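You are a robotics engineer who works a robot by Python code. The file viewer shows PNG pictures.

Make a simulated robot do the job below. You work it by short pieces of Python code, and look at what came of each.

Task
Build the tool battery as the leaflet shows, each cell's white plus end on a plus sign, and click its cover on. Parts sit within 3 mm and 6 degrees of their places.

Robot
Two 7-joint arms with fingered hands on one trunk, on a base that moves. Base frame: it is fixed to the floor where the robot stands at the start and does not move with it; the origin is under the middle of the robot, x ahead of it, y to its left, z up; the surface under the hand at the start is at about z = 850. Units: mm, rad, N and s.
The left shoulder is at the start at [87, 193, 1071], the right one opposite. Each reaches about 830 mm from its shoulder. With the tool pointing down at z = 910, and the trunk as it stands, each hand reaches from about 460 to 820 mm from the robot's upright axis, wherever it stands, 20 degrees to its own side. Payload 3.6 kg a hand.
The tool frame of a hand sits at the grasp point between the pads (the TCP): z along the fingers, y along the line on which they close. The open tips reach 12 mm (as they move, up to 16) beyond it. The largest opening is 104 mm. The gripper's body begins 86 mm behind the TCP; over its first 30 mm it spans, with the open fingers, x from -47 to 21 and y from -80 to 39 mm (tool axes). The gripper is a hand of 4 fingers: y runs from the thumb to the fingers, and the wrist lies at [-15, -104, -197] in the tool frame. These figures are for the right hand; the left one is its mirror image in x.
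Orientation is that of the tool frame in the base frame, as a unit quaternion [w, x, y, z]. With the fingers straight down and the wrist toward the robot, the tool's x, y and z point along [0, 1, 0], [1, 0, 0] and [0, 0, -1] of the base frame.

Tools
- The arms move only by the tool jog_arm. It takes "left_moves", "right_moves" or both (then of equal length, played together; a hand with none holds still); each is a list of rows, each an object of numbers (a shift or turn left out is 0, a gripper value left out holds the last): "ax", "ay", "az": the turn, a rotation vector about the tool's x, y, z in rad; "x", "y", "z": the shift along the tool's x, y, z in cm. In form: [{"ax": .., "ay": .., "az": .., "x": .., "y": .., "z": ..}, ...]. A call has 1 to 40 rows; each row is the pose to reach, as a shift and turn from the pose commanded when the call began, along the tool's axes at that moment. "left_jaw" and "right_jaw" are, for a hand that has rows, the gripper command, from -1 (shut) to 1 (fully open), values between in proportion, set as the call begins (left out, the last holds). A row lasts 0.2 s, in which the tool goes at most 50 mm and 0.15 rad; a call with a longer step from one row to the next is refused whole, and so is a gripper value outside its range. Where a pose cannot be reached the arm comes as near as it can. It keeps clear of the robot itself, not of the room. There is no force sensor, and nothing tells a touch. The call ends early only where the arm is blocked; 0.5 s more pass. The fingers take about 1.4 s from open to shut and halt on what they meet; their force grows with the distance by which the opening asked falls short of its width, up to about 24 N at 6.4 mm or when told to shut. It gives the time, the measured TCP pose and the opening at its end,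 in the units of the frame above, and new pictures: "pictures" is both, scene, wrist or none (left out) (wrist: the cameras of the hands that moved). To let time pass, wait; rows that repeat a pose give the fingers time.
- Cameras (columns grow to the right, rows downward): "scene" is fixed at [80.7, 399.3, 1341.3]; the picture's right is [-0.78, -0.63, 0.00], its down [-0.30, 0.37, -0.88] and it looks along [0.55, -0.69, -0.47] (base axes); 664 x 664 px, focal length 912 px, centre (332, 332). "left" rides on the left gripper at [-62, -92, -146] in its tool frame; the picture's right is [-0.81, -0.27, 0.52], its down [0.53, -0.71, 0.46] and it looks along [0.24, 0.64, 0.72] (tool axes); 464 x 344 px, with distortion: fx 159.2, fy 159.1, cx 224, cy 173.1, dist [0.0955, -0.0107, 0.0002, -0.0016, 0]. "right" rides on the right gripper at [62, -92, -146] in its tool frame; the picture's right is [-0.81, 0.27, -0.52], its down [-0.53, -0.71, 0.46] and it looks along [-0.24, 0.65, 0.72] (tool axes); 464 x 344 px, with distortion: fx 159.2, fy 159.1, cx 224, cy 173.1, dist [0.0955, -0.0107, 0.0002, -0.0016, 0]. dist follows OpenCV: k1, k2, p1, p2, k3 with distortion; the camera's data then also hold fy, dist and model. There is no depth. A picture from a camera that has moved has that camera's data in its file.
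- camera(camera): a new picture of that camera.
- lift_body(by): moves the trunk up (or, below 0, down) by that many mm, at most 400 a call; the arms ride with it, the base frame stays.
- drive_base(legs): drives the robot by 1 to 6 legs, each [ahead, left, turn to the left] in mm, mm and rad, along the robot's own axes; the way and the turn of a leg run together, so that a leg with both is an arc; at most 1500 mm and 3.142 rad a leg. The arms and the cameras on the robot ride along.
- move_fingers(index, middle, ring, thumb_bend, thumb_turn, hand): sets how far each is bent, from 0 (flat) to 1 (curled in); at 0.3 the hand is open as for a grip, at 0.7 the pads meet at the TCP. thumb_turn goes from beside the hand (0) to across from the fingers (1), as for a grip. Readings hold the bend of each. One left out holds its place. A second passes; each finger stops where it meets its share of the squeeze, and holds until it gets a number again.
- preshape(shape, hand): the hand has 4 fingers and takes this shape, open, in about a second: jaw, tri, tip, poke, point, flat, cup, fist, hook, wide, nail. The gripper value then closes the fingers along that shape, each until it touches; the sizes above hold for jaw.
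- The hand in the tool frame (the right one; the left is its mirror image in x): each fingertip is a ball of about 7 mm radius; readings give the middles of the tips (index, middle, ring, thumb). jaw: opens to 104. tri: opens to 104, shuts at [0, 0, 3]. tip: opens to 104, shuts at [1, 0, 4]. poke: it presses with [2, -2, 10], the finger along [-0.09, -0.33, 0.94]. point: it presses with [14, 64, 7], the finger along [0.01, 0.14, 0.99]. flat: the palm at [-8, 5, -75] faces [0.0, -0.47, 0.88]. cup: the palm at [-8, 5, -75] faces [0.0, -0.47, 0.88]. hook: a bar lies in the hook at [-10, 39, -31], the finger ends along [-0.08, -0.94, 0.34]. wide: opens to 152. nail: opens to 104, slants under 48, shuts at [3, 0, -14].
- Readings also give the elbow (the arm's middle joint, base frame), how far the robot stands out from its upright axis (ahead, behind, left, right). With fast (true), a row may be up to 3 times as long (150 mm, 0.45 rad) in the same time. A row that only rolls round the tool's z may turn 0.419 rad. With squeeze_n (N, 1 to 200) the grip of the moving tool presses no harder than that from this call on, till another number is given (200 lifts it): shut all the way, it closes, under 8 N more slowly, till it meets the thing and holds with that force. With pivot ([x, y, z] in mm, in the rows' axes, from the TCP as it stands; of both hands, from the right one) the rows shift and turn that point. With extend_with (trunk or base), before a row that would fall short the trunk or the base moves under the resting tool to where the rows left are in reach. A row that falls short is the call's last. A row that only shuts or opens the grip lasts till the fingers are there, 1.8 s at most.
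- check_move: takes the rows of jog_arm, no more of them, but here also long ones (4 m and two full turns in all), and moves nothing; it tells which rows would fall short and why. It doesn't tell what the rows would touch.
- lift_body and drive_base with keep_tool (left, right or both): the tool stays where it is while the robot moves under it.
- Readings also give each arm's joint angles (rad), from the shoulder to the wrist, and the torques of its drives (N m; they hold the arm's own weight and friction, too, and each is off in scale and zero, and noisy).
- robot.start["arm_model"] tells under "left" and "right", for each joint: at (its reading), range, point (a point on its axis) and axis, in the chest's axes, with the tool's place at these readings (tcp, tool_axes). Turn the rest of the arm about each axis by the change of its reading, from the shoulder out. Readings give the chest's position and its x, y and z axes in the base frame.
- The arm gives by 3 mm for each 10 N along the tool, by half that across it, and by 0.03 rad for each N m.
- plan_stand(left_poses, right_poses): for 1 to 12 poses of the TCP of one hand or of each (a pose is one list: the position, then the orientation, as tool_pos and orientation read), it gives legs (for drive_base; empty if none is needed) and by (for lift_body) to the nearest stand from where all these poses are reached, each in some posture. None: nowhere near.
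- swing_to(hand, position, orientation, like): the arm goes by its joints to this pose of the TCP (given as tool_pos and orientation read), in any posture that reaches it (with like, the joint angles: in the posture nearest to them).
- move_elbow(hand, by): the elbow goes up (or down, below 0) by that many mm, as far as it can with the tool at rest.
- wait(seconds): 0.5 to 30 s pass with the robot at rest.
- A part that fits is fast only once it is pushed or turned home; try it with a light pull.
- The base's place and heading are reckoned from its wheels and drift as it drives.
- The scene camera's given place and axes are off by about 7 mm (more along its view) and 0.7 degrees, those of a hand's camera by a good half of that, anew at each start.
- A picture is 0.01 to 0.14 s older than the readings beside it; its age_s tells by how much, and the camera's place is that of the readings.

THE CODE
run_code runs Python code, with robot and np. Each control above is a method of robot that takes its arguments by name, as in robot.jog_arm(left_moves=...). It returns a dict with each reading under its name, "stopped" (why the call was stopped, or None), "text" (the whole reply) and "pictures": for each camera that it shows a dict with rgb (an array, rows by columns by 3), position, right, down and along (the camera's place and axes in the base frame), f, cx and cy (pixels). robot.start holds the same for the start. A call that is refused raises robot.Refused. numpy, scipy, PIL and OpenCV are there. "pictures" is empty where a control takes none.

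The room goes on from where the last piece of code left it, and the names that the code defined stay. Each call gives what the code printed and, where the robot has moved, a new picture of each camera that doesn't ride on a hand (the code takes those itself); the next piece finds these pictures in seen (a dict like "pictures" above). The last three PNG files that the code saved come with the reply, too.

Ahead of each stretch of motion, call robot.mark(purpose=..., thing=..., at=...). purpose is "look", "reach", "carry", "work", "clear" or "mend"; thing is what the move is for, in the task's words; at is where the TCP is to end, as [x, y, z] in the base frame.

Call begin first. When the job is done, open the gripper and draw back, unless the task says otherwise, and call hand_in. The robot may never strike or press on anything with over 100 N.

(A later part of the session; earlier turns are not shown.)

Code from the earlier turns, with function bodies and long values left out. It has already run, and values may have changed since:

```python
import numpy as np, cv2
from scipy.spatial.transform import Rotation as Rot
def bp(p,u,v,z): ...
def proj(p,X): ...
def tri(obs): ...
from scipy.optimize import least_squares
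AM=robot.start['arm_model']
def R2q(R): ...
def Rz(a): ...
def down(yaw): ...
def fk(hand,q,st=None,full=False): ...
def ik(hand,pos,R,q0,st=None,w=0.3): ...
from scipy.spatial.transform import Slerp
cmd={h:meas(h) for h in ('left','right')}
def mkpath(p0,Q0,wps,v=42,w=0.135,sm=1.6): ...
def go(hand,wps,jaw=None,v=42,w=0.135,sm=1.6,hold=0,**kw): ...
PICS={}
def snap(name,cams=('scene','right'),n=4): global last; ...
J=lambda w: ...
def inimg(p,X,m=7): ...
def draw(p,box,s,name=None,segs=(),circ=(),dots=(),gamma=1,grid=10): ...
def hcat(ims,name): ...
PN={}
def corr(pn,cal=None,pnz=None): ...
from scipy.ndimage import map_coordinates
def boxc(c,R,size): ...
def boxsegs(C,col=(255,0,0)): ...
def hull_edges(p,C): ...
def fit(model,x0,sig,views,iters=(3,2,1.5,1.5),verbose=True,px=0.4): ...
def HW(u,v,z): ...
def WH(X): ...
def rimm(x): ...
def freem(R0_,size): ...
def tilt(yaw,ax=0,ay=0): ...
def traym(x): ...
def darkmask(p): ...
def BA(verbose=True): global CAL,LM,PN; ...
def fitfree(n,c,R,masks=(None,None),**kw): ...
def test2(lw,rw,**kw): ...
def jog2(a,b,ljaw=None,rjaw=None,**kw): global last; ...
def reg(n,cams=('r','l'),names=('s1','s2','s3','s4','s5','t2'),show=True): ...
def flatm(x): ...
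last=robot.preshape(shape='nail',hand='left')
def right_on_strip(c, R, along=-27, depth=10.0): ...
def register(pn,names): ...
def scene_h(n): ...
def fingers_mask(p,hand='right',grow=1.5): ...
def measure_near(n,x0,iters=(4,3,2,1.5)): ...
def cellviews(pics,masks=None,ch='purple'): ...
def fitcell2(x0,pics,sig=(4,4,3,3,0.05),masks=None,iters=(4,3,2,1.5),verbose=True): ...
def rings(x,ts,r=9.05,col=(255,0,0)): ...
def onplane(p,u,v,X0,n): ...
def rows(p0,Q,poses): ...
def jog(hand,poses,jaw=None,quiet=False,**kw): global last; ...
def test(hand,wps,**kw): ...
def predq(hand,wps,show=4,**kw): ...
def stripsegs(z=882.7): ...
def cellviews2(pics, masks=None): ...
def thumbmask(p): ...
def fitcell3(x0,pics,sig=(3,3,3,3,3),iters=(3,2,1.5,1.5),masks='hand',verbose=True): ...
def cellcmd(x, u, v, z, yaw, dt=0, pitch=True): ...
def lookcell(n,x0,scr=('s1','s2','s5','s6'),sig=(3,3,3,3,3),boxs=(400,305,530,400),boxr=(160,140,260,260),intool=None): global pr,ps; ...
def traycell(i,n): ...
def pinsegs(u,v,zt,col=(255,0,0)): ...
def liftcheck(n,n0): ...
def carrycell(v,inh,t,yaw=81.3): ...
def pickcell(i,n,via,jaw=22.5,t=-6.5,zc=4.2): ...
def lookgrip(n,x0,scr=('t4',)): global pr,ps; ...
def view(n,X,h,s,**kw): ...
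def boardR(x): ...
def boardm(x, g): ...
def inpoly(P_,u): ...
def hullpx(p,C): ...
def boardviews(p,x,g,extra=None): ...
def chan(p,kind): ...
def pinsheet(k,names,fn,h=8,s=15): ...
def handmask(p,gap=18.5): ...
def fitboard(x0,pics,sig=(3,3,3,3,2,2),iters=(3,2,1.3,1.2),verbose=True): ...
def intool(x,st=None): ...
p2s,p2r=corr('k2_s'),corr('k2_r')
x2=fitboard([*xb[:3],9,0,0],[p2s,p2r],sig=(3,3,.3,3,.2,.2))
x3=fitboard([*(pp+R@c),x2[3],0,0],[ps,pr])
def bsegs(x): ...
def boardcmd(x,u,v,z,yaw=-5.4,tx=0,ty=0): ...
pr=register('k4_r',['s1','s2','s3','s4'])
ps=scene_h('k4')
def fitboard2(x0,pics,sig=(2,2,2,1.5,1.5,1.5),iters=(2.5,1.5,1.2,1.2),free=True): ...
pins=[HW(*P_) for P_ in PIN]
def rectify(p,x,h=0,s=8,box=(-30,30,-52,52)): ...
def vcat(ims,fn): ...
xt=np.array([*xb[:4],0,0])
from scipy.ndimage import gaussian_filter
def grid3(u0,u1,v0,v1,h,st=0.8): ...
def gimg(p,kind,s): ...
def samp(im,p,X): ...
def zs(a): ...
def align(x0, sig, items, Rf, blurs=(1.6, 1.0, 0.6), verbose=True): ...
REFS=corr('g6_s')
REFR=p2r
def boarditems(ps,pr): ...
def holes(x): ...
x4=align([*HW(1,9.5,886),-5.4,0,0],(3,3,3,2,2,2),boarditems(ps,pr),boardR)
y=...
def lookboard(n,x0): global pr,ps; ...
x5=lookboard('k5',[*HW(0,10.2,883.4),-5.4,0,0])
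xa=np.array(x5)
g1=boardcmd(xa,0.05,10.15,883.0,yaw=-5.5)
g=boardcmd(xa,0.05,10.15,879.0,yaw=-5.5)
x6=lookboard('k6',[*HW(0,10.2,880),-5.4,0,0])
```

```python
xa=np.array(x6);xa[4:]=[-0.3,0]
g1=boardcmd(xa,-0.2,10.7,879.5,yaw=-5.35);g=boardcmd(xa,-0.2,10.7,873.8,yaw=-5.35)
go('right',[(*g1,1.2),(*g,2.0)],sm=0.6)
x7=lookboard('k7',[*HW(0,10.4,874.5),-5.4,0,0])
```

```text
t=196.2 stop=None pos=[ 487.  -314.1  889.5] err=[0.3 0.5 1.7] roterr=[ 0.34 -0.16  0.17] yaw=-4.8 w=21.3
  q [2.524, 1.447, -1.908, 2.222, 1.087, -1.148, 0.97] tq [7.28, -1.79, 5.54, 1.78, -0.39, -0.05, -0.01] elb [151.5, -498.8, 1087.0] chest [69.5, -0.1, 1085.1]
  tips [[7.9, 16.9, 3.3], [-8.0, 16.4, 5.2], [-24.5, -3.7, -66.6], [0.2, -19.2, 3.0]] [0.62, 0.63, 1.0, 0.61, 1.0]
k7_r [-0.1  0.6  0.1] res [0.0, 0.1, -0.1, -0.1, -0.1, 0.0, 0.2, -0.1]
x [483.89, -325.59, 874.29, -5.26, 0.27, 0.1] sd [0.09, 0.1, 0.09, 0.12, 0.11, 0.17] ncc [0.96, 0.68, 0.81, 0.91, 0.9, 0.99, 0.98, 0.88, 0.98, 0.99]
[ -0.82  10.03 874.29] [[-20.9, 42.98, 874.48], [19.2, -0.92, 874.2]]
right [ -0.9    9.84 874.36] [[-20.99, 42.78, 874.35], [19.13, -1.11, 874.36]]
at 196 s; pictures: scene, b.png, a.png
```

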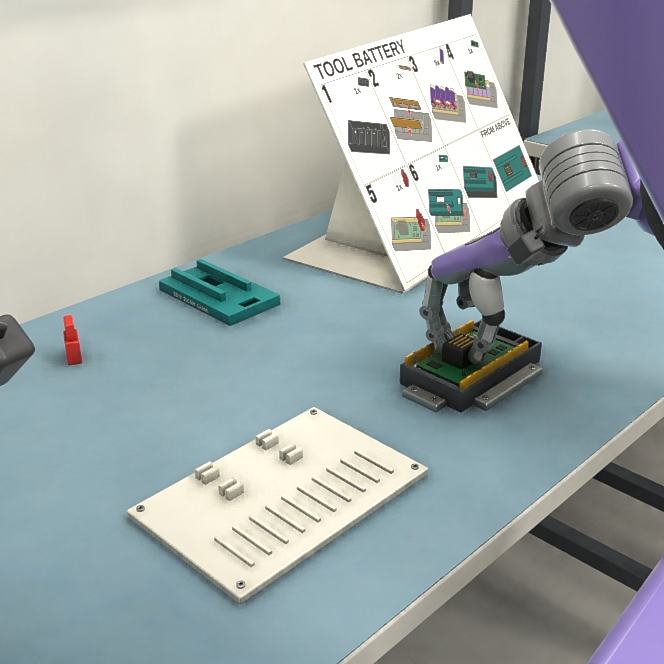

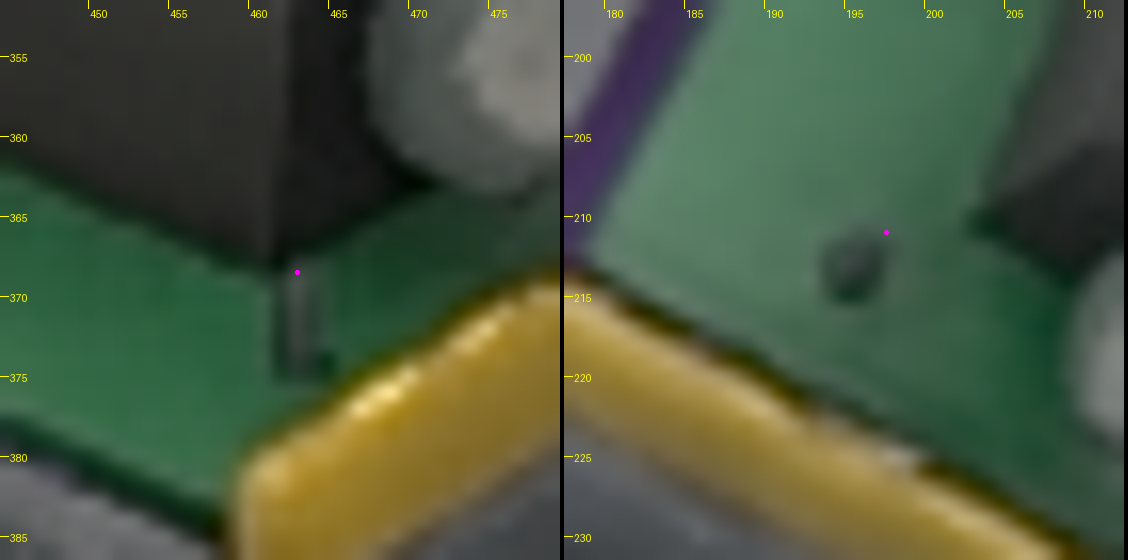

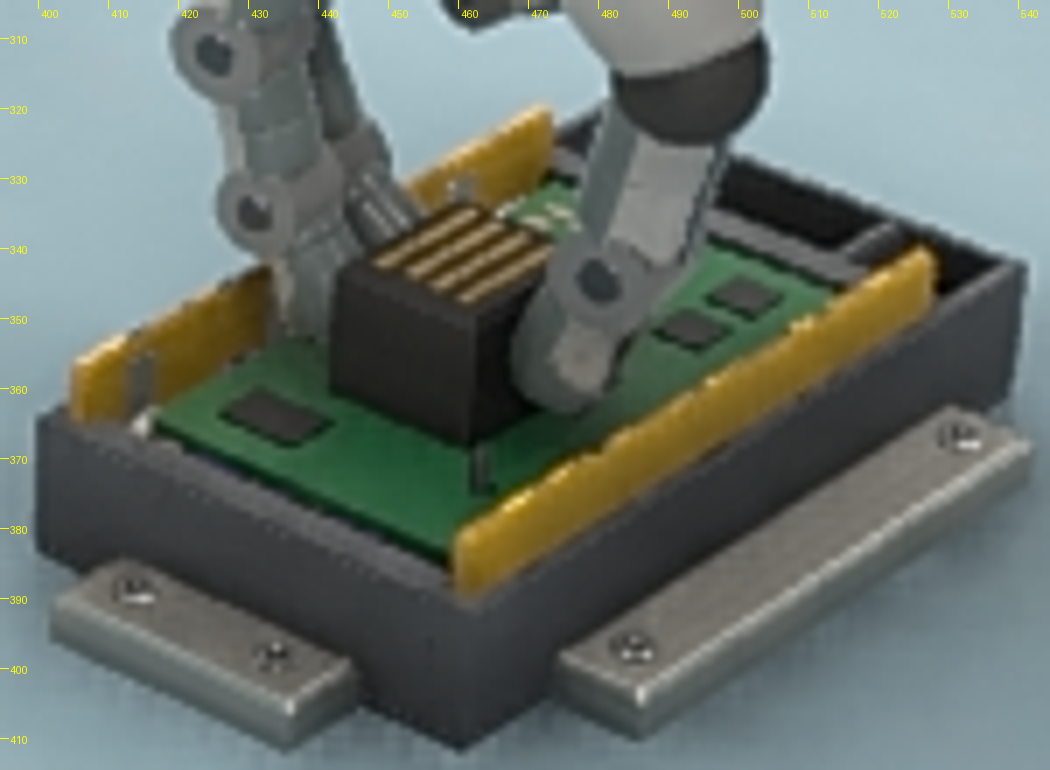

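```python
def best(X,ch,thr,n=10,h=45,cams=('left','right')):
    out=[]
    for nm,p in PICS.items():
        if p['cam'] not in cams: continue
        q=corr(nm);uv=inimg(q,X,10)
        if uv is None: continue
        u,v=uv.astype(int);out.append((int((chan(q,ch)[max(v-h,0):v+h,max(u-h,0):u+h]>thr).sum()),nm,uv.round().tolist(),q['position'].round().tolist(),nm in PN))
    out.sort(key=lambda t:-t[0])
    for o in out[:n]: print(o)
    return [o[1] for o in out[:n]]
LX=np.array([828,-86,870.]);CXc=np.array([810,-290,865.])
nl=best(LX,'red',50,n=14,h=25);print();nc=best(CXc,'teal',5,n=16,h=60)
S=corr('k7_s')
hcat([draw(S,(55,308,90,370),14,grid=5),view(nl[0],LX,22,14,grid=5)],'a.png')
draw(S,(152,250,288,332),8.5,'b.png')
hcat([view(n,CXc,55,5.4) for n in nc[:2]],'c.png')
```

```text
(561, 'p13_r', [143.0, 19.0], [421.0, -262.0, 1040.0], True)
(557, 'q5_r', [136.0, 15.0], [423.0, -257.0, 1040.0], True)
(555, 'q6_r', [136.0, 15.0], [423.0, -256.0, 1040.0], True)
(553, 'p15_r', [136.0, 15.0], [423.0, -257.0, 1040.0], True)
(552, 'q2_r', [136.0, 15.0], [424.0, -257.0, 1040.0], True)
(550, 'p12_r', [143.0, 22.0], [423.0, -263.0, 1045.0], True)
(550, 'q3_r', [136.0, 15.0], [423.0, -257.0, 1040.0], True)
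(545, 'p5_r', [141.0, 22.0], [428.0, -257.0, 1062.0], True)
(533, 'k1_r', [202.0, 86.0], [570.0, -169.0, 1019.0], False)
(523, 'k2_r', [202.0, 86.0], [570.0, -168.0, 1020.0], False)
(519, 'h4_r', [317.0, 329.0], [449.0, -330.0, 1063.0], False)
(518, 'h5_r', [317.0, 329.0], [448.0, -330.0, 1062.0], True)
(512, 'h2_r', [310.0, 327.0], [457.0, -332.0, 1063.0], False)
(507, 'h3_r', [317.0, 328.0], [448.0, -332.0, 1062.0], False)

(4734, 'q11_l', [361.0, 66.0], [486.0, -270.0, 1019.0], False)
(4698, 'q12_l', [359.0, 67.0], [486.0, -271.0, 1019.0], True)
(4577, 'q10_l', [358.0, 73.0], [486.0, -270.0, 1028.0], True)
(3688, 'q8_l', [339.0, 94.0], [484.0, -271.0, 1055.0], False)
(3684, 'q9_l', [338.0, 94.0], [484.0, -273.0, 1055.0], True)
(2831, 'q13_l', [302.0, 90.0], [478.0, -267.0, 1056.0], True)
(2573, 'h3_l', [173.0, 294.0], [488.0, 15.0, 1019.0], False)
(2560, 'h4_l', [174.0, 294.0], [488.0, 15.0, 1019.0], False)
(2537, 'h1_l', [173.0, 294.0], [489.0, 13.0, 1021.0], True)
(2533, 'h2_l', [175.0, 292.0], [491.0, 17.0, 1017.0], False)
(1890, 'q3_l', [125.0, 112.0], [459.0, -195.0, 1010.0], True)
(1871, 'q2_l', [126.0, 112.0], [458.0, -194.0, 1012.0], True)
(1824, 'p0_l', [339.0, 69.0], [347.0, 34.0, 1274.0], True)
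(1713, 'p14_r', [225.0, 89.0], [428.0, -251.0, 1034.0], True)
(1710, 'q4_l', [133.0, 117.0], [459.0, -195.0, 1025.0], True)
(1681, 'p5_r', [225.0, 96.0], [428.0, -257.0, 1062.0], True)
at 196 s; pictures: a.png, b.png, c.png
```

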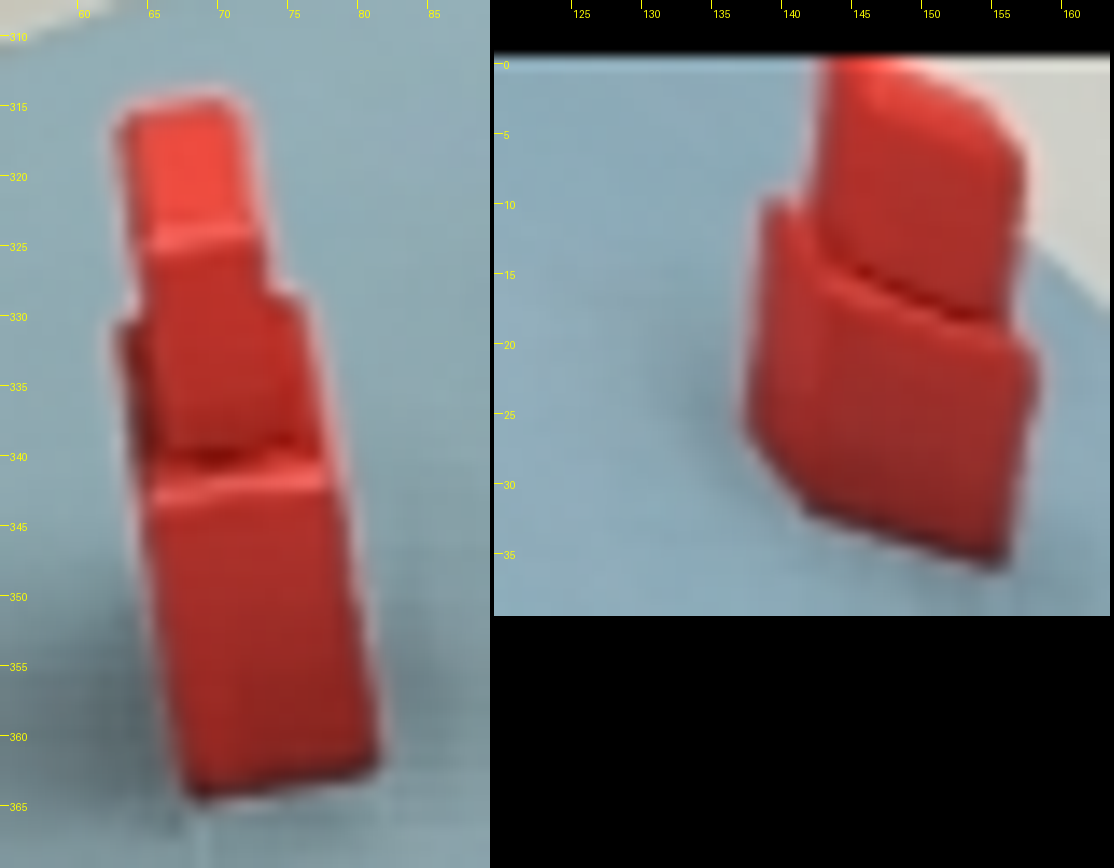

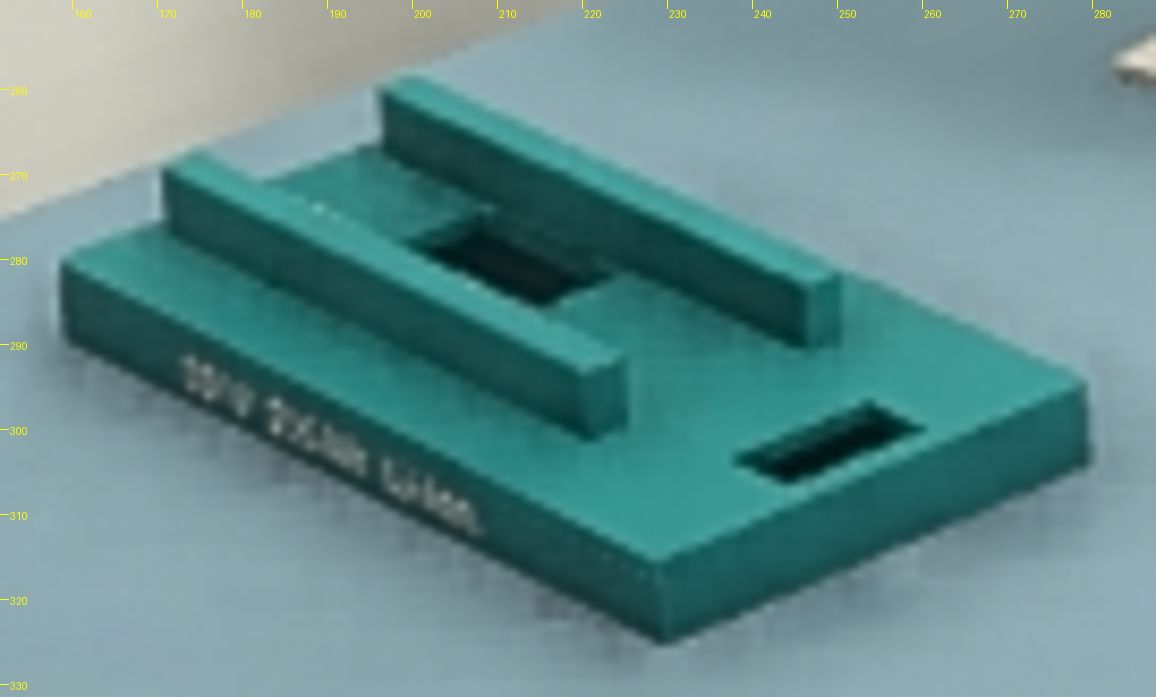

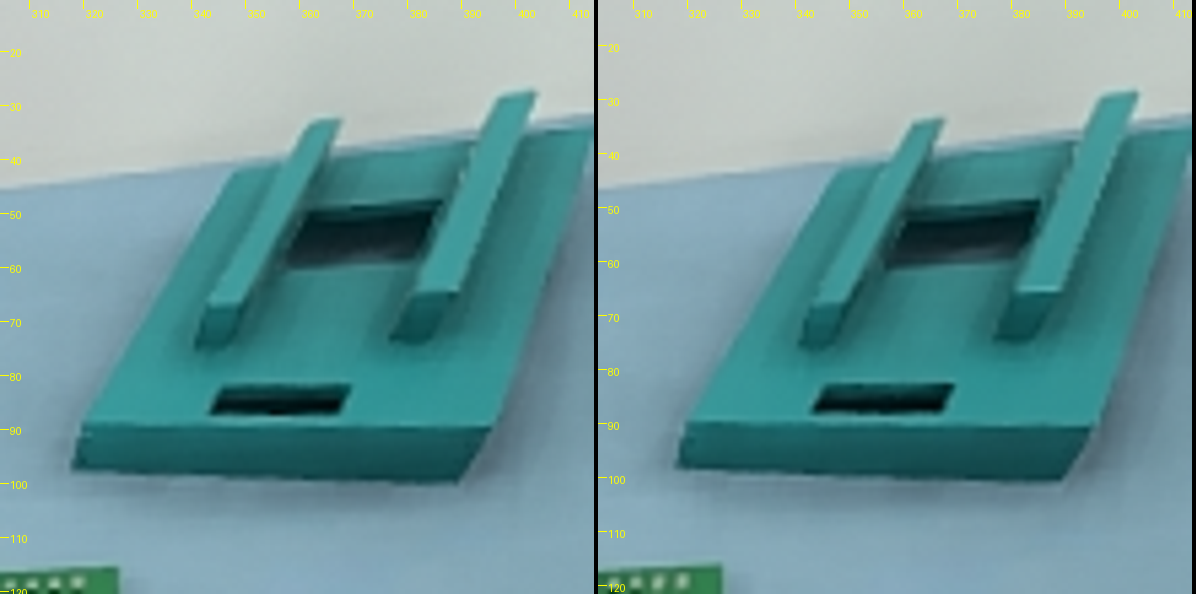

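```python
def latchm(x,g):
    # x: middle of the foot, yaw (long side), tilts; g: body L, W, H, tab L, W, H, tab offsets
    R=boardR(x);c=np.array(x[:3])
    return np.r_[boxc(c+R@[0,0,g[2]/2],R,g[:3]),boxc(c+R@[g[6],g[7],g[2]+g[5]/2],R,g[3:6])]
def two_views(p,C,ch,thr,extra=None):
    H0,H1=hullpx(p,C[:8]),hullpx(p,C[8:16])
    return [(p,ch,lambda p,C:hull_edges(p,C[:8]),thr,lambda u:inpoly(H1,u)>-1.2 or (extra is not None and extra(u))),
            (p,ch,lambda p,C:[(i+8,j+8) for i,j in hull_edges(p,C[8:16])],thr,lambda u:inpoly(H0,u)>-1.2 or (extra is not None and extra(u)))]
X,r_=tri([(S,67.5,319.8),(corr('c0_r'),184.5,34.5),(corr('c0_l'),144,296)]);print(X,r_)
y=np.array([X[0],X[1],852.5,-33,0,0,28,13,21,20,8,17,0,0])
lp=[corr(n) for n in('k7_s','p5_r','p13_r','k1_r','k2_r','c0_l','c0_r','h1_l','c3_l','q13_l')]
lp=[p for p in lp if inimg(p,X,5) is not None];print(len(lp))
for it in ((5,4,3),(2.5,1.5,1.2)):
    C=latchm(y[:6],y[6:]);V=sum([two_views(p,C,'red',15) for p in lp],[])
    y=fit(lambda y:latchm(y[:6],y[6:]),y,[4,4,1.5,8,.01,.01,3,3,3,3,3,3,.5,1.5],V,iters=it)
xl,gl=y[:6],y[6:]
def lsegs(x): C=latchm(x,gl);return boxsegs(C[:8],(0,255,0))+boxsegs(C[8:],(0,255,255))
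ims=[]
for p in lp[:1]+lp[3:7]:
    u,v=proj(p,X-[0,0,18])[0].astype(int);h=30 if p['cam']=='scene' else 18;ims.append(draw(p,(u-h*2//3,v-h,u+h*2//3,v+h),180/h,segs=lsegs(xl)))
hcat(ims,'a.png')
```

```text
[833.86860675 -91.46490803 898.62808859] [array([1.5, 0.6]), array([ 0.8, -0.5]), array([-0.4,  1.5])]
6
x [837.17, -92.33, 852.59, -32.68, 0.0, -0.0, 30.31, 14.73, 26.18, 22.48, 9.57, 19.29, 0.07, -0.03]
  sd [0.16, 0.08, 0.14, 0.36, 0.01, 0.01, 0.28, 0.13, 0.28, 0.33, 0.2, 0.29, 0.22, 0.14] n/med [(55, 0.1), (30, 0.19), (37, 0.58), (26, 0.67), (37, 0.1), (26, 0.08), (27, 0.84), (18, 0.58), (25, 0.24), (19, 0.17), (25, 0.16), (17, 0.23)]
x [837.16, -92.31, 852.59, -32.63, 0.0, -0.0, 30.3, 14.73, 26.03, 22.38, 9.35, 19.53, 0.01, -0.06]
  sd [0.16, 0.08, 0.14, 0.36, 0.01, 0.01, 0.28, 0.13, 0.35, 0.34, 0.2, 0.35, 0.22, 0.15] n/med [(54, 0.09), (22, 0.11), (35, 0.57), (23, 0.64), (34, 0.11), (23, 0.08), (24, 0.73), (14, 0.44), (24, 0.2), (17, 0.2), (23, 0.14), (14, 0.25)]
at 196 s; pictures: a.png
```

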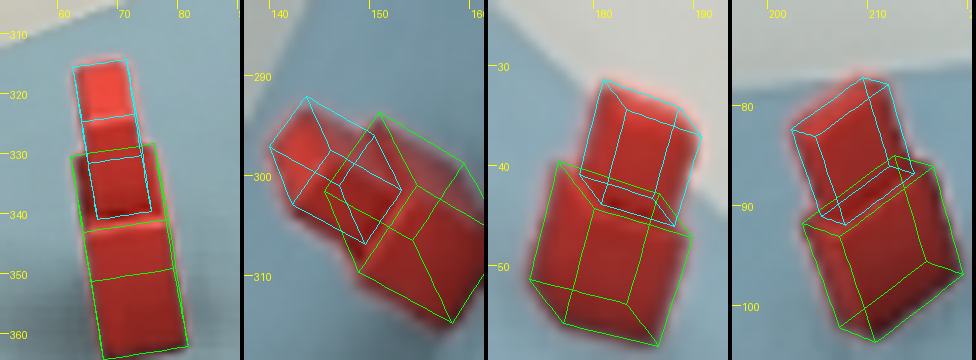

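```python
B=corr('q12_l');H=corr('h1_l')
hcat([view('h1_l',CXc,50,6),view('k2_r',CXc,50,6)],'b.png')
for nm,o in [('near-left top',[(S,229.3,315.6),(B,319.8,89.7)]),('near-left foot',[(S,230,325.3),(B,317.8,98)]),('near-right top',[(S,279.3,294.3),(B,395,90)]),('near-right foot',[(S,279.8,303.8),(B,389.3,100.5)]),
  ('far-left top',[(S,158.5,280.3),(B,347.5,42.8)]),('L rail near top outer',[(S,219.8,293.3),(B,343.8,67.8)]),('L rail near top inner',[(S,225,291),(B,350.3,67.5)]),('L rail near foot outer',[(S,220.3,301.3),(B,340.5,76)]),
  ('L rail far top outer',[(S,170.3,269),(B,362,34)]),('R rail near top inner',[(S,246.3,283),(B,381.5,65.8)]),('R rail near top outer',[(S,250.3,281.3),(B,389.5,65.6)]),('R rail far top outer',[(S,200.8,258.2),(B,403.8,28.3)]),
  ('slot far-left',[(S,237.5,303.7),(B,346.2,82.5)]),('slot near-left',[(S,244.2,306.7),(B,343,88)]),('slot near-right',[(S,260.7,299.8),(B,367.5,87.8)]),('slot far-right',[(S,254,296.6),(B,369.5,82.3)])]:
    X,r_=tri(o);print(nm,X.round(1),[r.tolist() for r in r_])
```

```text
near-left top [ 755.4 -250.8  865.5] [[-0.0, -0.0], [-0.0, 0.0]]
near-left foot [ 755.3 -250.9  852.9] [[-0.0, -0.0], [-0.0, 0.0]]
near-right top [ 747.2 -328.1  866.1] [[-0.0, -0.1], [-0.1, 0.1]]
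near-right foot [ 747.6 -328.9  852.8] [[-0.0, -0.0], [-0.0, 0.0]]
far-left top [ 891.9 -264.6  866.4] [[-0.0, -0.2], [-0.1, 0.2]]
L rail near top outer [ 790.3 -271.3  875.8] [[0.0, 0.1], [0.0, -0.1]]
L rail near top inner [ 788.9 -278.7  876.2] [[0.1, 0.2], [0.1, -0.2]]
L rail near foot outer [ 789.6 -270.6  865.6] [[0.1, 0.2], [0.1, -0.2]]
L rail far top outer [ 886.3 -280.5  877.5] [[-0.0, -0.0], [-0.0, 0.0]]
R rail near top inner [ 784.2 -310.2  876.8] [[0.0, 0.1], [0.0, -0.1]]
R rail near top outer [ 784.7 -317.8  876. ] [[0.0, 0.2], [0.1, -0.2]]
R rail far top outer [ 879.8 -326.8  878. ] [[0.0, 0.1], [0.1, -0.1]]
slot far-left [ 770.3 -279.6  865.4] [[-0.1, -0.3], [-0.2, 0.3]]
slot near-left [ 757.6 -277.9  865.6] [[0.0, 0.1], [0.0, -0.1]]
slot near-right [ 754.8 -303.4  865.9] [[-0.0, -0.1], [-0.0, 0.1]]
slot far-right [ 766.4 -304.1  866.4] [[-0.0, -0.1], [-0.1, 0.1]]
at 196 s; pictures: b.png
```

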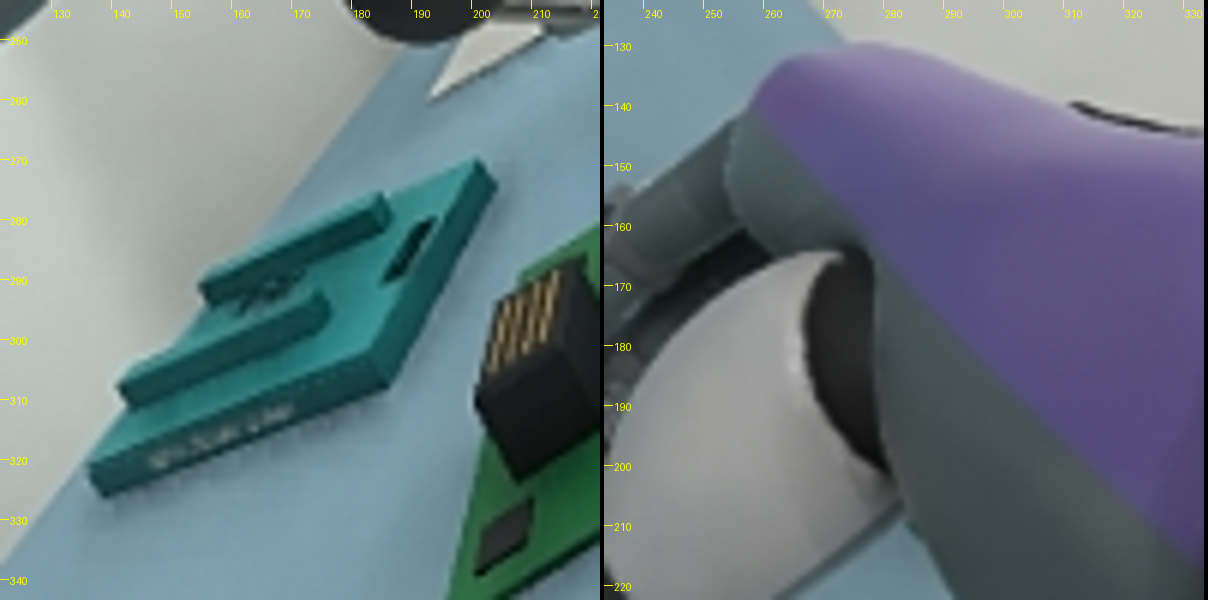

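```python
def pose7(p,R): return [float(v) for v in p]+[float(v) for v in R2q(R)]
CC=np.array([819.5,-296.5])
Lp=pose7([837.2,-92.3,890],down(57.4));Lq=pose7(HW(0,-58.5,892),down(84.6))
Lp2=pose7([837.2,-92.3,890],down(-32.6));Lq2=pose7(HW(0,-58.5,892),down(-5.4))
Ca=[pose7([*CC,864],down(84.2)),pose7(HW(0,0,886),down(174.6)),pose7(HW(0,0,925),down(174.6))]
Cb=[pose7([*CC,864],down(-95.8)),pose7(HW(0,0,886),down(-5.4)),pose7(HW(0,0,925),down(-5.4))]
for nm,ps_ in [('latch',[Lp,Lq]),('latch2',[Lp2,Lq2]),('cover a',Ca),('cover b',Cb),('all a',[Lp,Lq]+Ca),('all b',[Lp,Lq]+Cb),('all 2a',[Lp2,Lq2]+Ca)]:
    r=robot.plan_stand(right_poses=ps_);print(nm,r['text'].split('\n')[0][:200],{k:r[k] for k in('legs','by') if k in r})
S=corr('k7_s')
print('near edge',[bp(S,u,v,851.5).round() for u,v in((346,660),(500,530),(660,397))])
print('far edge',[bp(S,u,v,851.5).round() for u,v in((35,322),(150,277),(330,212))])
print(robot.start['stands out'],last['stands out'])
draw(PICS['g6_r'],(0,0,464,344),2.4,'a.png',grid=50);draw(PICS['c1_r'],(0,100,200,300),5,'b.png',grid=20);draw(PICS['p0_l'],(0,0,464,344),2.4,'c.png',grid=50)
```

```text
latch legs: [[225.0, 0.0, 0.0]] {'legs': [[225.0, 0.0, 0.0]], 'by': 0.0}
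latch2 legs: [[150.0, 0.0, 0.0], [0.0, 0.0, 0.262]] {'legs': [[150.0, 0.0, 0.0], [0.0, 0.0, 0.262]], 'by': 0.0}
cover a legs: [[225.0, -75.0, 0.0], [0.0, 0.0, 0.262]] {'legs': [[225.0, -75.0, 0.0], [0.0, 0.0, 0.262]], 'by': 0.0}
cover b legs: [[150.0, 0.0, 0.0], [0.0, 0.0, 0.524]] {'legs': [[150.0, 0.0, 0.0], [0.0, 0.0, 0.524]], 'by': -100.0}
all a legs: [[225.0, -75.0, 0.0], [0.0, 0.0, 0.262]] {'legs': [[225.0, -75.0, 0.0], [0.0, 0.0, 0.262]], 'by': 0.0}
all b legs: [[150.0, 0.0, 0.0], [0.0, 0.0, 0.524]] {'legs': [[150.0, 0.0, 0.0], [0.0, 0.0, 0.524]], 'by': -100.0}
all 2a legs: [[225.0, 0.0, 0.0], [0.0, 0.0, 0.524]] {'legs': [[225.0, 0.0, 0.0], [0.0, 0.0, 0.524]], 'by': 0.0}
near edge [array([348.,  52., 852.]), array([ 333., -131.,  852.]), array([ 308., -410.,  852.])]
far edge [array([ 942., -117.,  852.]), array([ 933., -285.,  852.]), array([ 900., -614.,  852.])]
[593.0, 284.0, 432.0, 519.0] [541.0, 284.0, 568.0, 566.0]
at 196 s; pictures: scene, a.png, b.png, c.png
```

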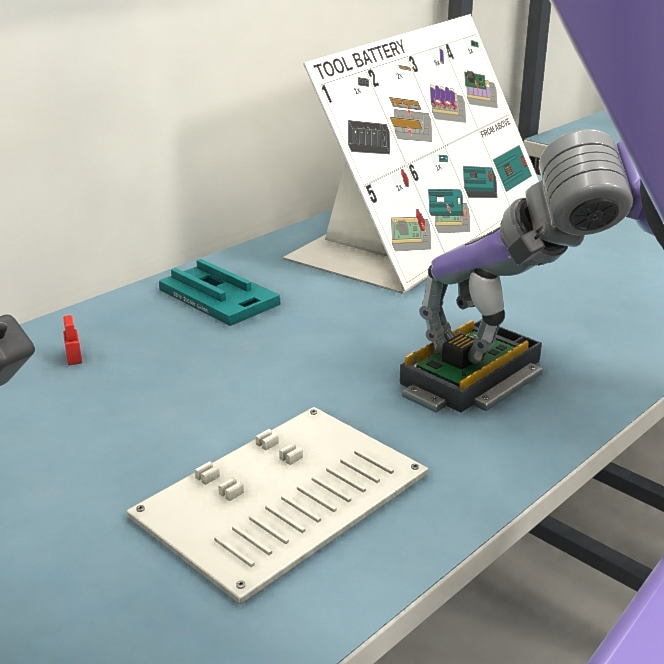

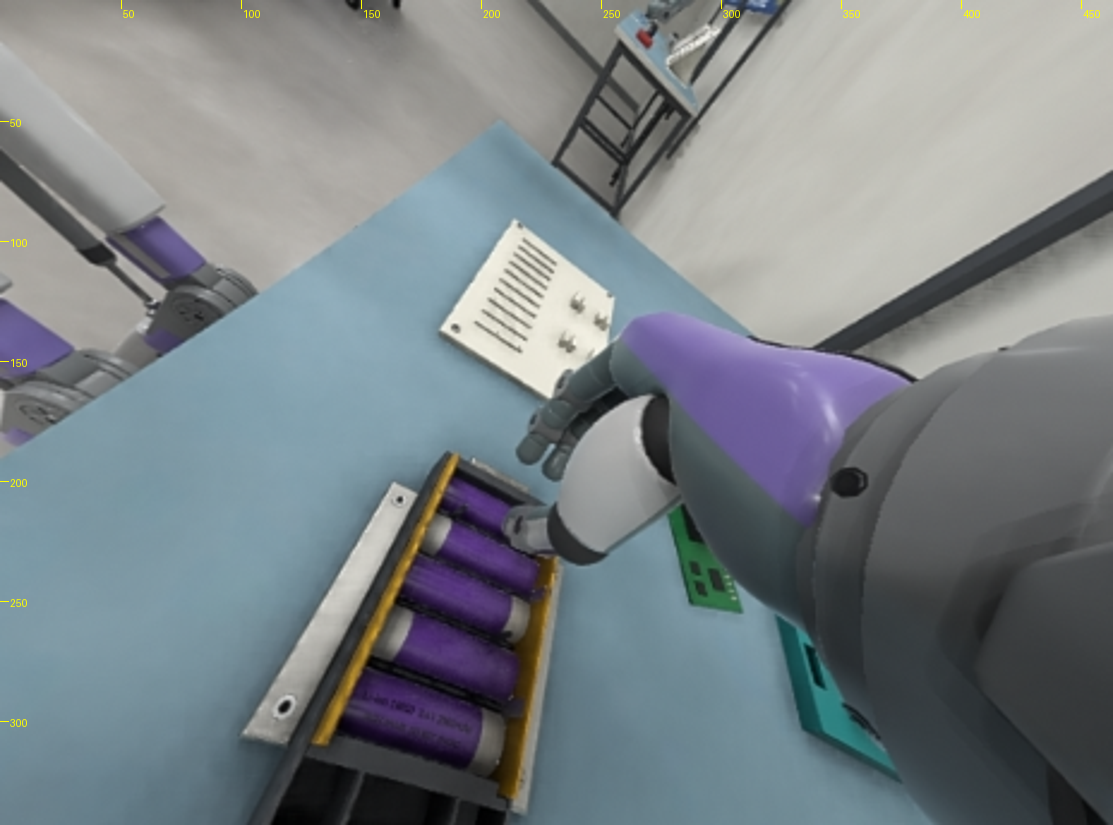

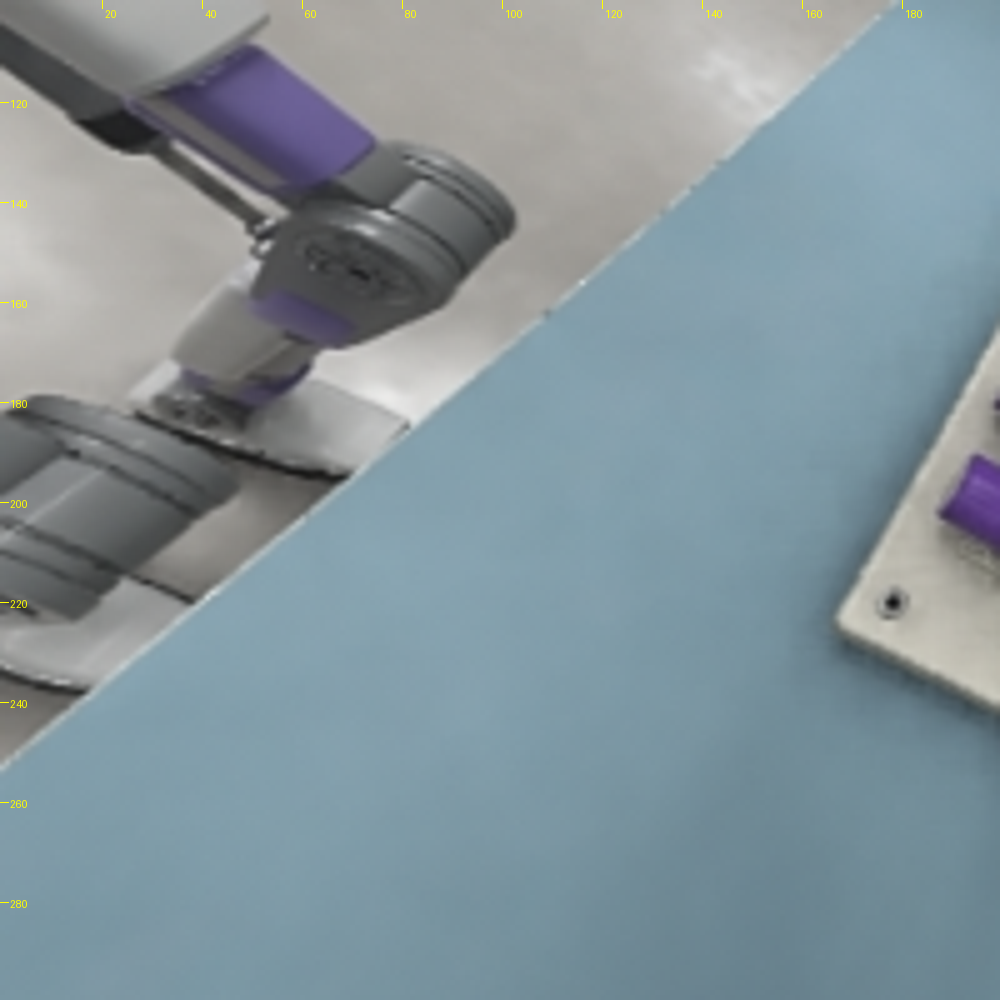

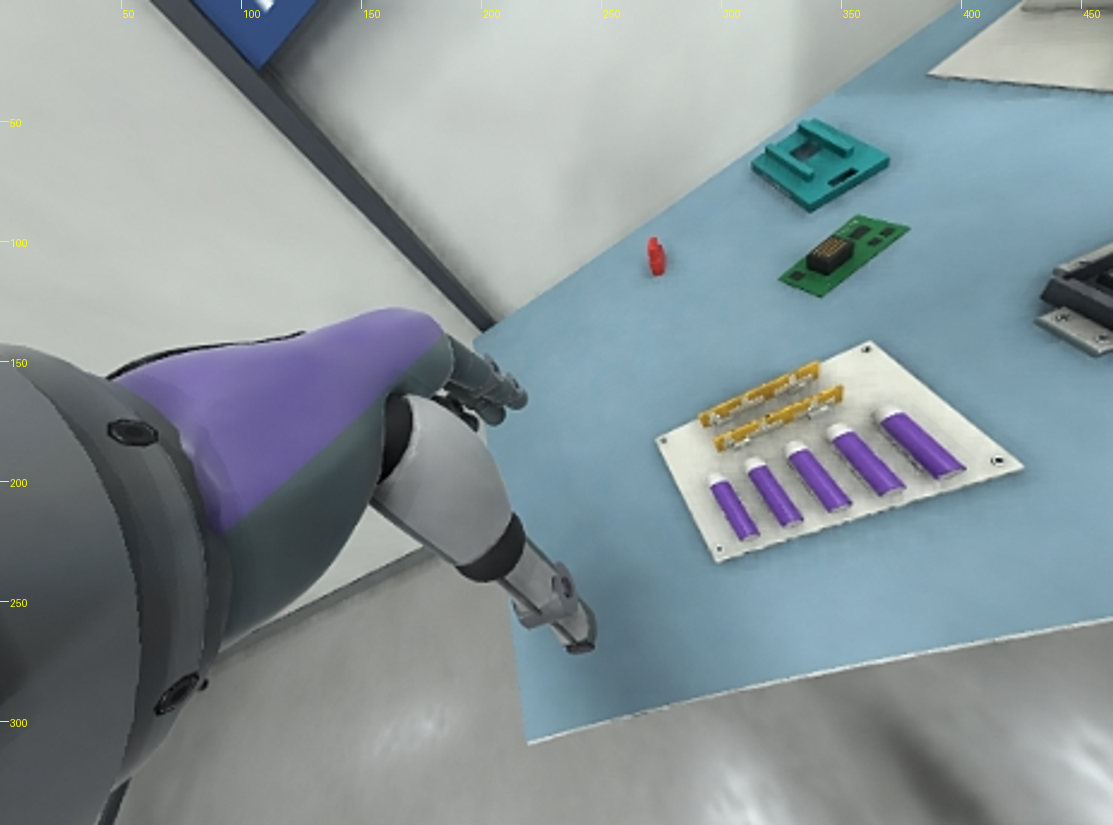

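```python
S=corr('g1_s') 
print('bottom left',bp(S,403,291,853).round(),'bottom right',bp(corr('g5_s'),545,200,853).round(),'foot left',bp(S,285,257,853).round())
draw(PICS['c0_r'],(290,20,464,170),5,'a.png',grid=10)
X,r_=tri([(corr('c0_s'),304,62),(corr('c0_r'),394.5,36.5)]);print('top left',X.round(),r_)
LEAF0=bp(S,403,291,853);LEAF1=X
def st_at(dx,dy,th=0,dz=0):
    c=Rz(th)@np.array([69.5,0,1084.]);return {'chest position':c+[dx,dy,dz],'chest axes':(Rz(th)@np.array(last['chest axes']).T).T}
def chain(st,poses,q0,n=6):
    q=np.array(q0);out=[];p0,R0_=fk('right',q,st)
    for p,R in poses:
        sl=Slerp([0,1],Rot.from_matrix(np.array([R0_,R])))
        for t in np.linspace(0,1,n+1)[1:]: q,e=ik('right',p0+t*(np.array(p)-p0),sl(t).as_matrix(),q,st,w=1)
        q,e=ik('right',np.array(p),R,q,st,w=0.3)
        P_=fk('right',q,st,full=True)[2];seg=np.r_[np.linspace(P_[3],P_[5],8),np.linspace(P_[5],p,4)];L=np.linspace(LEAF0,LEAF1,10)
        out.append((q.round(2),round(e,1),P_[3].round(),round(np.linalg.norm(seg[:,None]-L[None],axis=2).min())));p0,R0_=np.array(p,float),R
    return out
q0=last['right_joint angles']
seqA=[(np.array([837.2,-92.3,890]),down(57.4)),(HW(0,-58.5,892),down(84.6)),(np.r_[CC,864],down(84.2)),(HW(0,0,920),down(174.6)),(HW(0,0,886),down(174.6))]
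seqB=seqA[:2]+[(np.r_[650,-330,930],down(0)),(np.r_[CC,864],down(-95.8)),(HW(0,0,886),down(-5.4))]
seqC=seqA[:2]+[(np.r_[CC,850],down(-5.8)),(HW(0,0,872),down(84.6))]
for b_,sq in [((180,-150,0),seqA),((200,-75,0),seqA),((150,-100,15),seqA),((150,0,20),seqB),((150,-50,0),seqC),((110,-80,20),seqC)]:
    print(b_)
    for o in chain(st_at(*b_),sq,q0): print('   ',*o)
```

```text
bottom left [ 651. -451.  853.] bottom right [ 666. -860.  853.] foot left [ 837. -440.  853.]
top left [ 799. -441. 1115.] [array([-0.3,  0.4]), array([ 0.5, -0.2])]
(180, -150, 0)
    [ 2.21  0.21 -1.6   1.04  1.75 -0.94 -0.22] 0.0 [ 577. -380. 1085.] 173
    [ 2.25  1.75 -1.58  2.42  2.1  -1.19 -0.89] 0.0 [ 240. -655. 1070.] 186
    [ 2.14  0.56 -1.56  0.94  2.15 -1.27 -1.18] 0.0 [ 546. -483. 1066.] 29
    [ 2.22  0.99 -1.48  2.19  2.32 -1.81 -1.73] 0.0 [ 461. -588. 1086.] 212
    [ 2.15  1.   -1.52  2.21  2.22 -1.76 -1.77] 0.0 [ 460. -589. 1072.] 198
(200, -75, 0)
    [ 2.24  0.46 -1.65  1.3   1.78 -0.91 -0.22] 0.0 [ 578. -381. 1092.] 174
    [ 2.29  1.93 -1.6   2.28  2.18 -1.39 -1.15] 0.0 [ 204. -570. 1062.] 186
    [ 2.17  0.72 -1.62  1.    2.21 -1.32 -1.29] 0.0 [ 539. -452. 1072.] 36
    [ 2.29  1.26 -1.54  2.25  2.3  -1.93 -1.91] 0.0 [ 409. -555. 1088.] 214
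    [ 2.22  1.26 -1.59  2.26  2.19 -1.86 -1.96] 0.0 [ 408. -556. 1078.] 201
(150, -100, 15)
    [ 2.27  0.72 -1.7   1.28  1.81 -0.9  -0.24] 0.0 [ 574. -377. 1095.] 178
    [ 2.37  2.19 -1.61  2.26  2.14 -1.46 -1.12] 0.0 [ 206. -566. 1040.] 186
    [ 2.21  0.97 -1.7   0.97  2.27 -1.31 -1.32] 0.0 [ 538. -445. 1077.] 38
    [ 2.36  1.52 -1.61  2.23  2.28 -1.96 -1.91] 0.0 [ 406. -552. 1080.] 214
    [ 2.3   1.53 -1.67  2.24  2.19 -1.88 -1.97] 0.0 [ 404. -553. 1076.] 201
(150, 0, 20)
    [ 2.33  1.08 -1.77  1.39  1.92 -0.94 -0.44] 0.0 [ 547. -339. 1095.] 206
    [ 2.4   2.33 -1.56  1.91  2.13 -1.74 -1.42] 0.0 [ 205. -448. 1029.] 186
    [ 2.28  2.04 -1.45  2.22  1.33 -1.23  0.56] 0.0 [ 290. -465. 1063.] 125
    [ 2.12  1.03 -1.54  1.26  1.03 -1.95  2.15] 0.0 [ 558. -324. 1066.] 198
    [ 2.83  2.55 -1.57  2.49  1.36 -1.68  0.3 ] 37.9 [ 187. -404.  923.] 206
(150, -50, 0)
    [ 2.19  0.36 -1.58  0.95  1.88 -1.   -0.49] 0.0 [ 538. -325. 1081.] 213
    [ 2.2   1.78 -1.54  2.07  2.2  -1.39 -1.23] 0.0 [ 200. -554. 1073.] 186
    [ 2.15  0.83 -1.62  1.48  1.07 -1.06  0.9 ] 0.0 [ 468. -453. 1067.] 142
    [ 2.14  1.71 -1.56  2.21  2.12 -1.21 -1.08] 0.0 [ 223. -556. 1073.] 202
(110, -80, 20)
    [ 2.25  0.81 -1.68  1.12  1.89 -0.95 -0.42] 0.0 [ 549. -343. 1090.] 202
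    [ 2.35  2.2  -1.59  2.09  2.15 -1.51 -1.21] 0.0 [ 200. -538. 1043.] 186
    [ 2.21  1.25 -1.71  1.58  1.07 -1.04  0.95] 0.0 [ 473. -458. 1075.] 142
    [ 2.36  2.14 -1.69  2.25  2.07 -1.34 -1.06] 0.0 [ 219. -541. 1042.] 202
at 196 s; pictures: a.png
```

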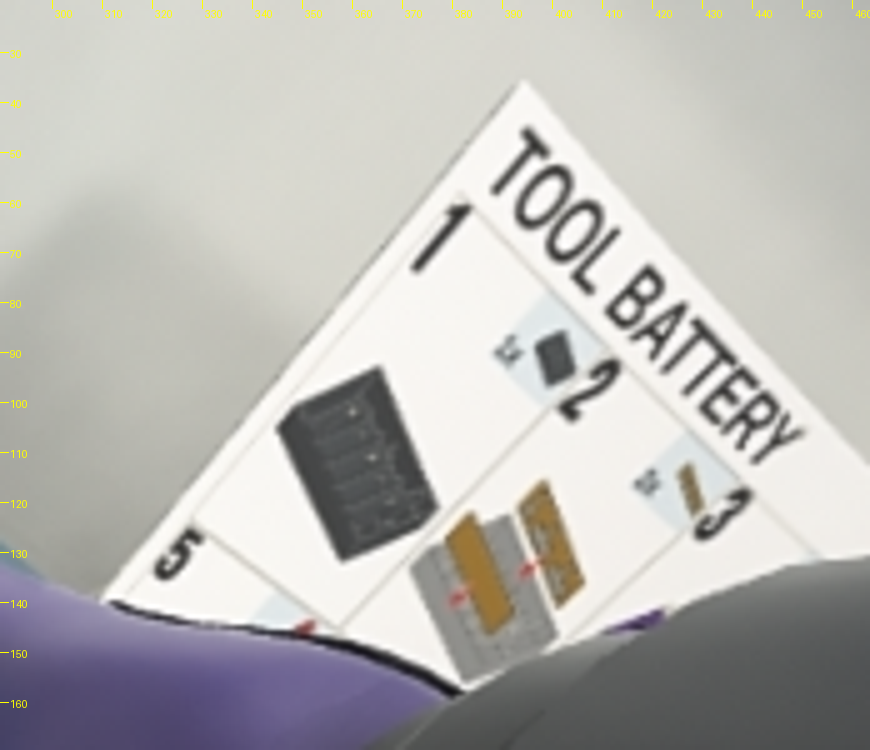

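```python
rg=np.array(AM['right']['range'])
seqB=seqA[:2]+[(np.r_[620,-330,940],down(0)),(np.r_[CC,890],down(-95.8)),(np.r_[CC,864],down(-95.8)),(HW(0,0,925),down(-5.4)),(HW(0,0,880),down(-5.4))]
for b_ in [(180,40,0),(180,80,0),(180,120,0),(200,60,0),(200,120,0),(150,80,10),(150,120,10),(130,60,15),(100,60,25)]:
    o=chain(st_at(*b_),seqB,q0,n=4)
    print(b_,'err',max(k[1] for k in o));print('   ',o[0][0],o[1][0]);print('   ',o[4][0],o[4][2],o[4][3]);print('   ',o[5][0],o[6][0],o[6][2])
```

```text
(180, 40, 0) err 22.8
    [ 2.21  0.64 -1.61  1.2   1.92 -1.   -0.54] [ 2.23  1.88 -1.56  1.84  2.22 -1.6  -1.49]
    [ 2.11  0.56 -1.5   1.03  0.94 -1.91  2.03] [ 545. -295. 1059.] 207
    [ 1.16  2.55 -0.94  2.49  1.86 -0.31  0.31] [ 1.36  2.32 -1.13  2.49  1.38 -0.47  0.61] [ 141. -399. 1220.]
(180, 80, 0) err 0.0
    [ 2.21  0.7  -1.6   1.17  1.97 -1.04 -0.64] [ 2.22  1.86 -1.56  1.68  2.21 -1.67 -1.6 ]
    [ 2.11  0.62 -1.49  1.    0.91 -1.86  1.95] [ 537. -270. 1059.] 207
    [ 2.33  2.23 -1.44  2.45  1.5  -1.2   0.34] [ 2.31  2.26 -1.62  2.47  1.35 -1.07  0.35] [  92. -372. 1046.]
(180, 120, 0) err 0.0
    [ 2.21  0.75 -1.6   1.11  2.02 -1.08 -0.74] [ 2.21  1.81 -1.55  1.5   2.19 -1.76 -1.71]
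    [ 2.11  0.66 -1.49  0.94  0.89 -1.8   1.87] [ 530. -241. 1060.] 207
    [ 2.33  2.23 -1.45  2.32  1.55 -1.19  0.19] [ 2.32  2.27 -1.62  2.33  1.43 -1.05  0.18] [  91. -331. 1043.]
(200, 60, 0) err 15.8
    [ 2.23  0.74 -1.64  1.31  1.93 -0.98 -0.52] [ 2.26  1.94 -1.58  1.81  2.21 -1.66 -1.54]
    [ 2.1   0.67 -1.49  1.17  0.95 -1.93  2.06] [ 548. -303. 1059.] 207
    [ 1.35  2.55 -1.08  2.49  1.87 -0.41  0.18] [ 1.27  2.45 -1.2   2.49  1.48 -0.28  0.46] [ 155. -353. 1253.]
(200, 120, 0) err 0.0
    [ 2.23  0.82 -1.63  1.25  2.01 -1.04 -0.68] [ 2.25  1.87 -1.57  1.55  2.19 -1.77 -1.71]
    [ 2.1   0.75 -1.49  1.1   0.91 -1.85  1.93] [ 535. -263. 1059.] 207
    [ 2.36  2.31 -1.45  2.34  1.58 -1.21  0.14] [ 2.36  2.34 -1.62  2.36  1.46 -1.09  0.12] [  93. -316. 1033.]
(150, 80, 10) err 0.0
    [ 2.24  0.91 -1.65  1.16  2.01 -1.04 -0.68] [ 2.28  2.02 -1.57  1.61  2.17 -1.74 -1.62]
    [ 2.09  0.82 -1.46  0.99  0.9  -1.84  1.92] [ 534. -260. 1059.] 207
    [ 2.34  2.41 -1.42  2.39  1.52 -1.22  0.27] [ 2.35  2.45 -1.6   2.41  1.38 -1.11  0.26] [  93. -351. 1030.]
(150, 120, 10) err 0.0
    [ 2.24  0.95 -1.65  1.1   2.06 -1.08 -0.79] [ 2.27  1.97 -1.56  1.41  2.15 -1.82 -1.74]
    [ 2.09  0.86 -1.46  0.92  0.88 -1.78  1.83] [ 528. -229. 1060.] 207
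    [ 2.34  2.41 -1.43  2.26  1.56 -1.21  0.12] [ 2.37  2.44 -1.6   2.27  1.46 -1.1   0.1 ] [  95. -312. 1028.]
(130, 60, 15) err 0.0
    [ 2.25  0.96 -1.67  1.13  2.01 -1.03 -0.68] [ 2.3   2.1  -1.57  1.64  2.16 -1.74 -1.59]
    [ 2.09  0.88 -1.46  0.96  0.9  -1.85  1.92] [ 534. -260. 1059.] 207
    [ 2.34  2.47 -1.4   2.42  1.49 -1.23  0.31] [ 2.36  2.51 -1.59  2.43  1.36 -1.13  0.3 ] [  94. -364. 1027.]
(100, 60, 25) err 25.1
    [ 2.3   1.15 -1.73  1.07  2.07 -1.06 -0.76] [ 2.33  2.23 -1.53  1.51  2.11 -1.82 -1.64]
    [ 2.08  1.06 -1.45  0.89  0.89 -1.79  1.86] [ 529. -237. 1061.] 207
    [ 2.91  2.55 -1.42  2.33  1.33 -1.76  0.14] [ 2.95  2.55 -1.56  2.29  1.23 -1.74  0.13] [ 188. -331.  903.]
at 196 s; pictures: none, as the robot has not moved
```

```python
p,R=cmd['right']
wp=[(p+[0,0,26],R,12),(p+[25,15,52],down(25),25)]
robot.mark(purpose='clear',thing='board',at=wp[-1][0].tolist())
jog('right',[(p,R)]*2+mkpath(p,R,wp,sm=1.2),jaw=J(32))
snap('k8',('scene','right'));pr=register('k8_r',['s2','s3','s4']);ps=scene_h('k8')
x8=align(x7,(3,3,3,2,2,2),boarditems(ps,None)[:2]+boarditems(ps,None)[3:],boardR);print(WH(x8[:3]).round(2))
draw(ps,(390,290,550,420),7,'a.png',gamma=.8,segs=bsegs(x7))
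draw(pr,(130,180,290,344),6,'b.png',gamma=.7,segs=bsegs(x7))
```

```text
t=199.5 stop=None pos=[ 511.1 -300.6  940.9] err=[-0.6 -1.   1.1] roterr=[ 0.04 -0.16  0.16] yaw=25.2 w=32.5
  q [2.539, 1.379, -1.778, 1.976, 1.587, -1.051, 0.18] tq [9.48, -3.13, 6.91, 0.4, -0.38, 0.53, 0.11] elb [167.3, -494.5, 1100.9] chest [69.8, -0.2, 1085.1]
  tips [[7.9, 22.7, 4.1], [-8.0, 23.1, 4.3], [-24.7, -7.4, -56.4], [0.1, -24.9, 2.9]] [0.58, 0.58, 0.95, 0.57, 1.0]
k8_r [-0.2  0.4 -0.4] res [0.0, 0.2, -0.0, 0.1, -0.1, -0.2]
x [485.26, -327.15, 873.17, -5.53, -0.06, -0.16] sd [0.58, 1.04, 0.66, 0.22, 0.16, 0.26] ncc [0.99, 0.98, 0.96, 0.93]
[  0.69   8.6  873.17]
at 199 s; pictures: scene, a.png, b.png
```

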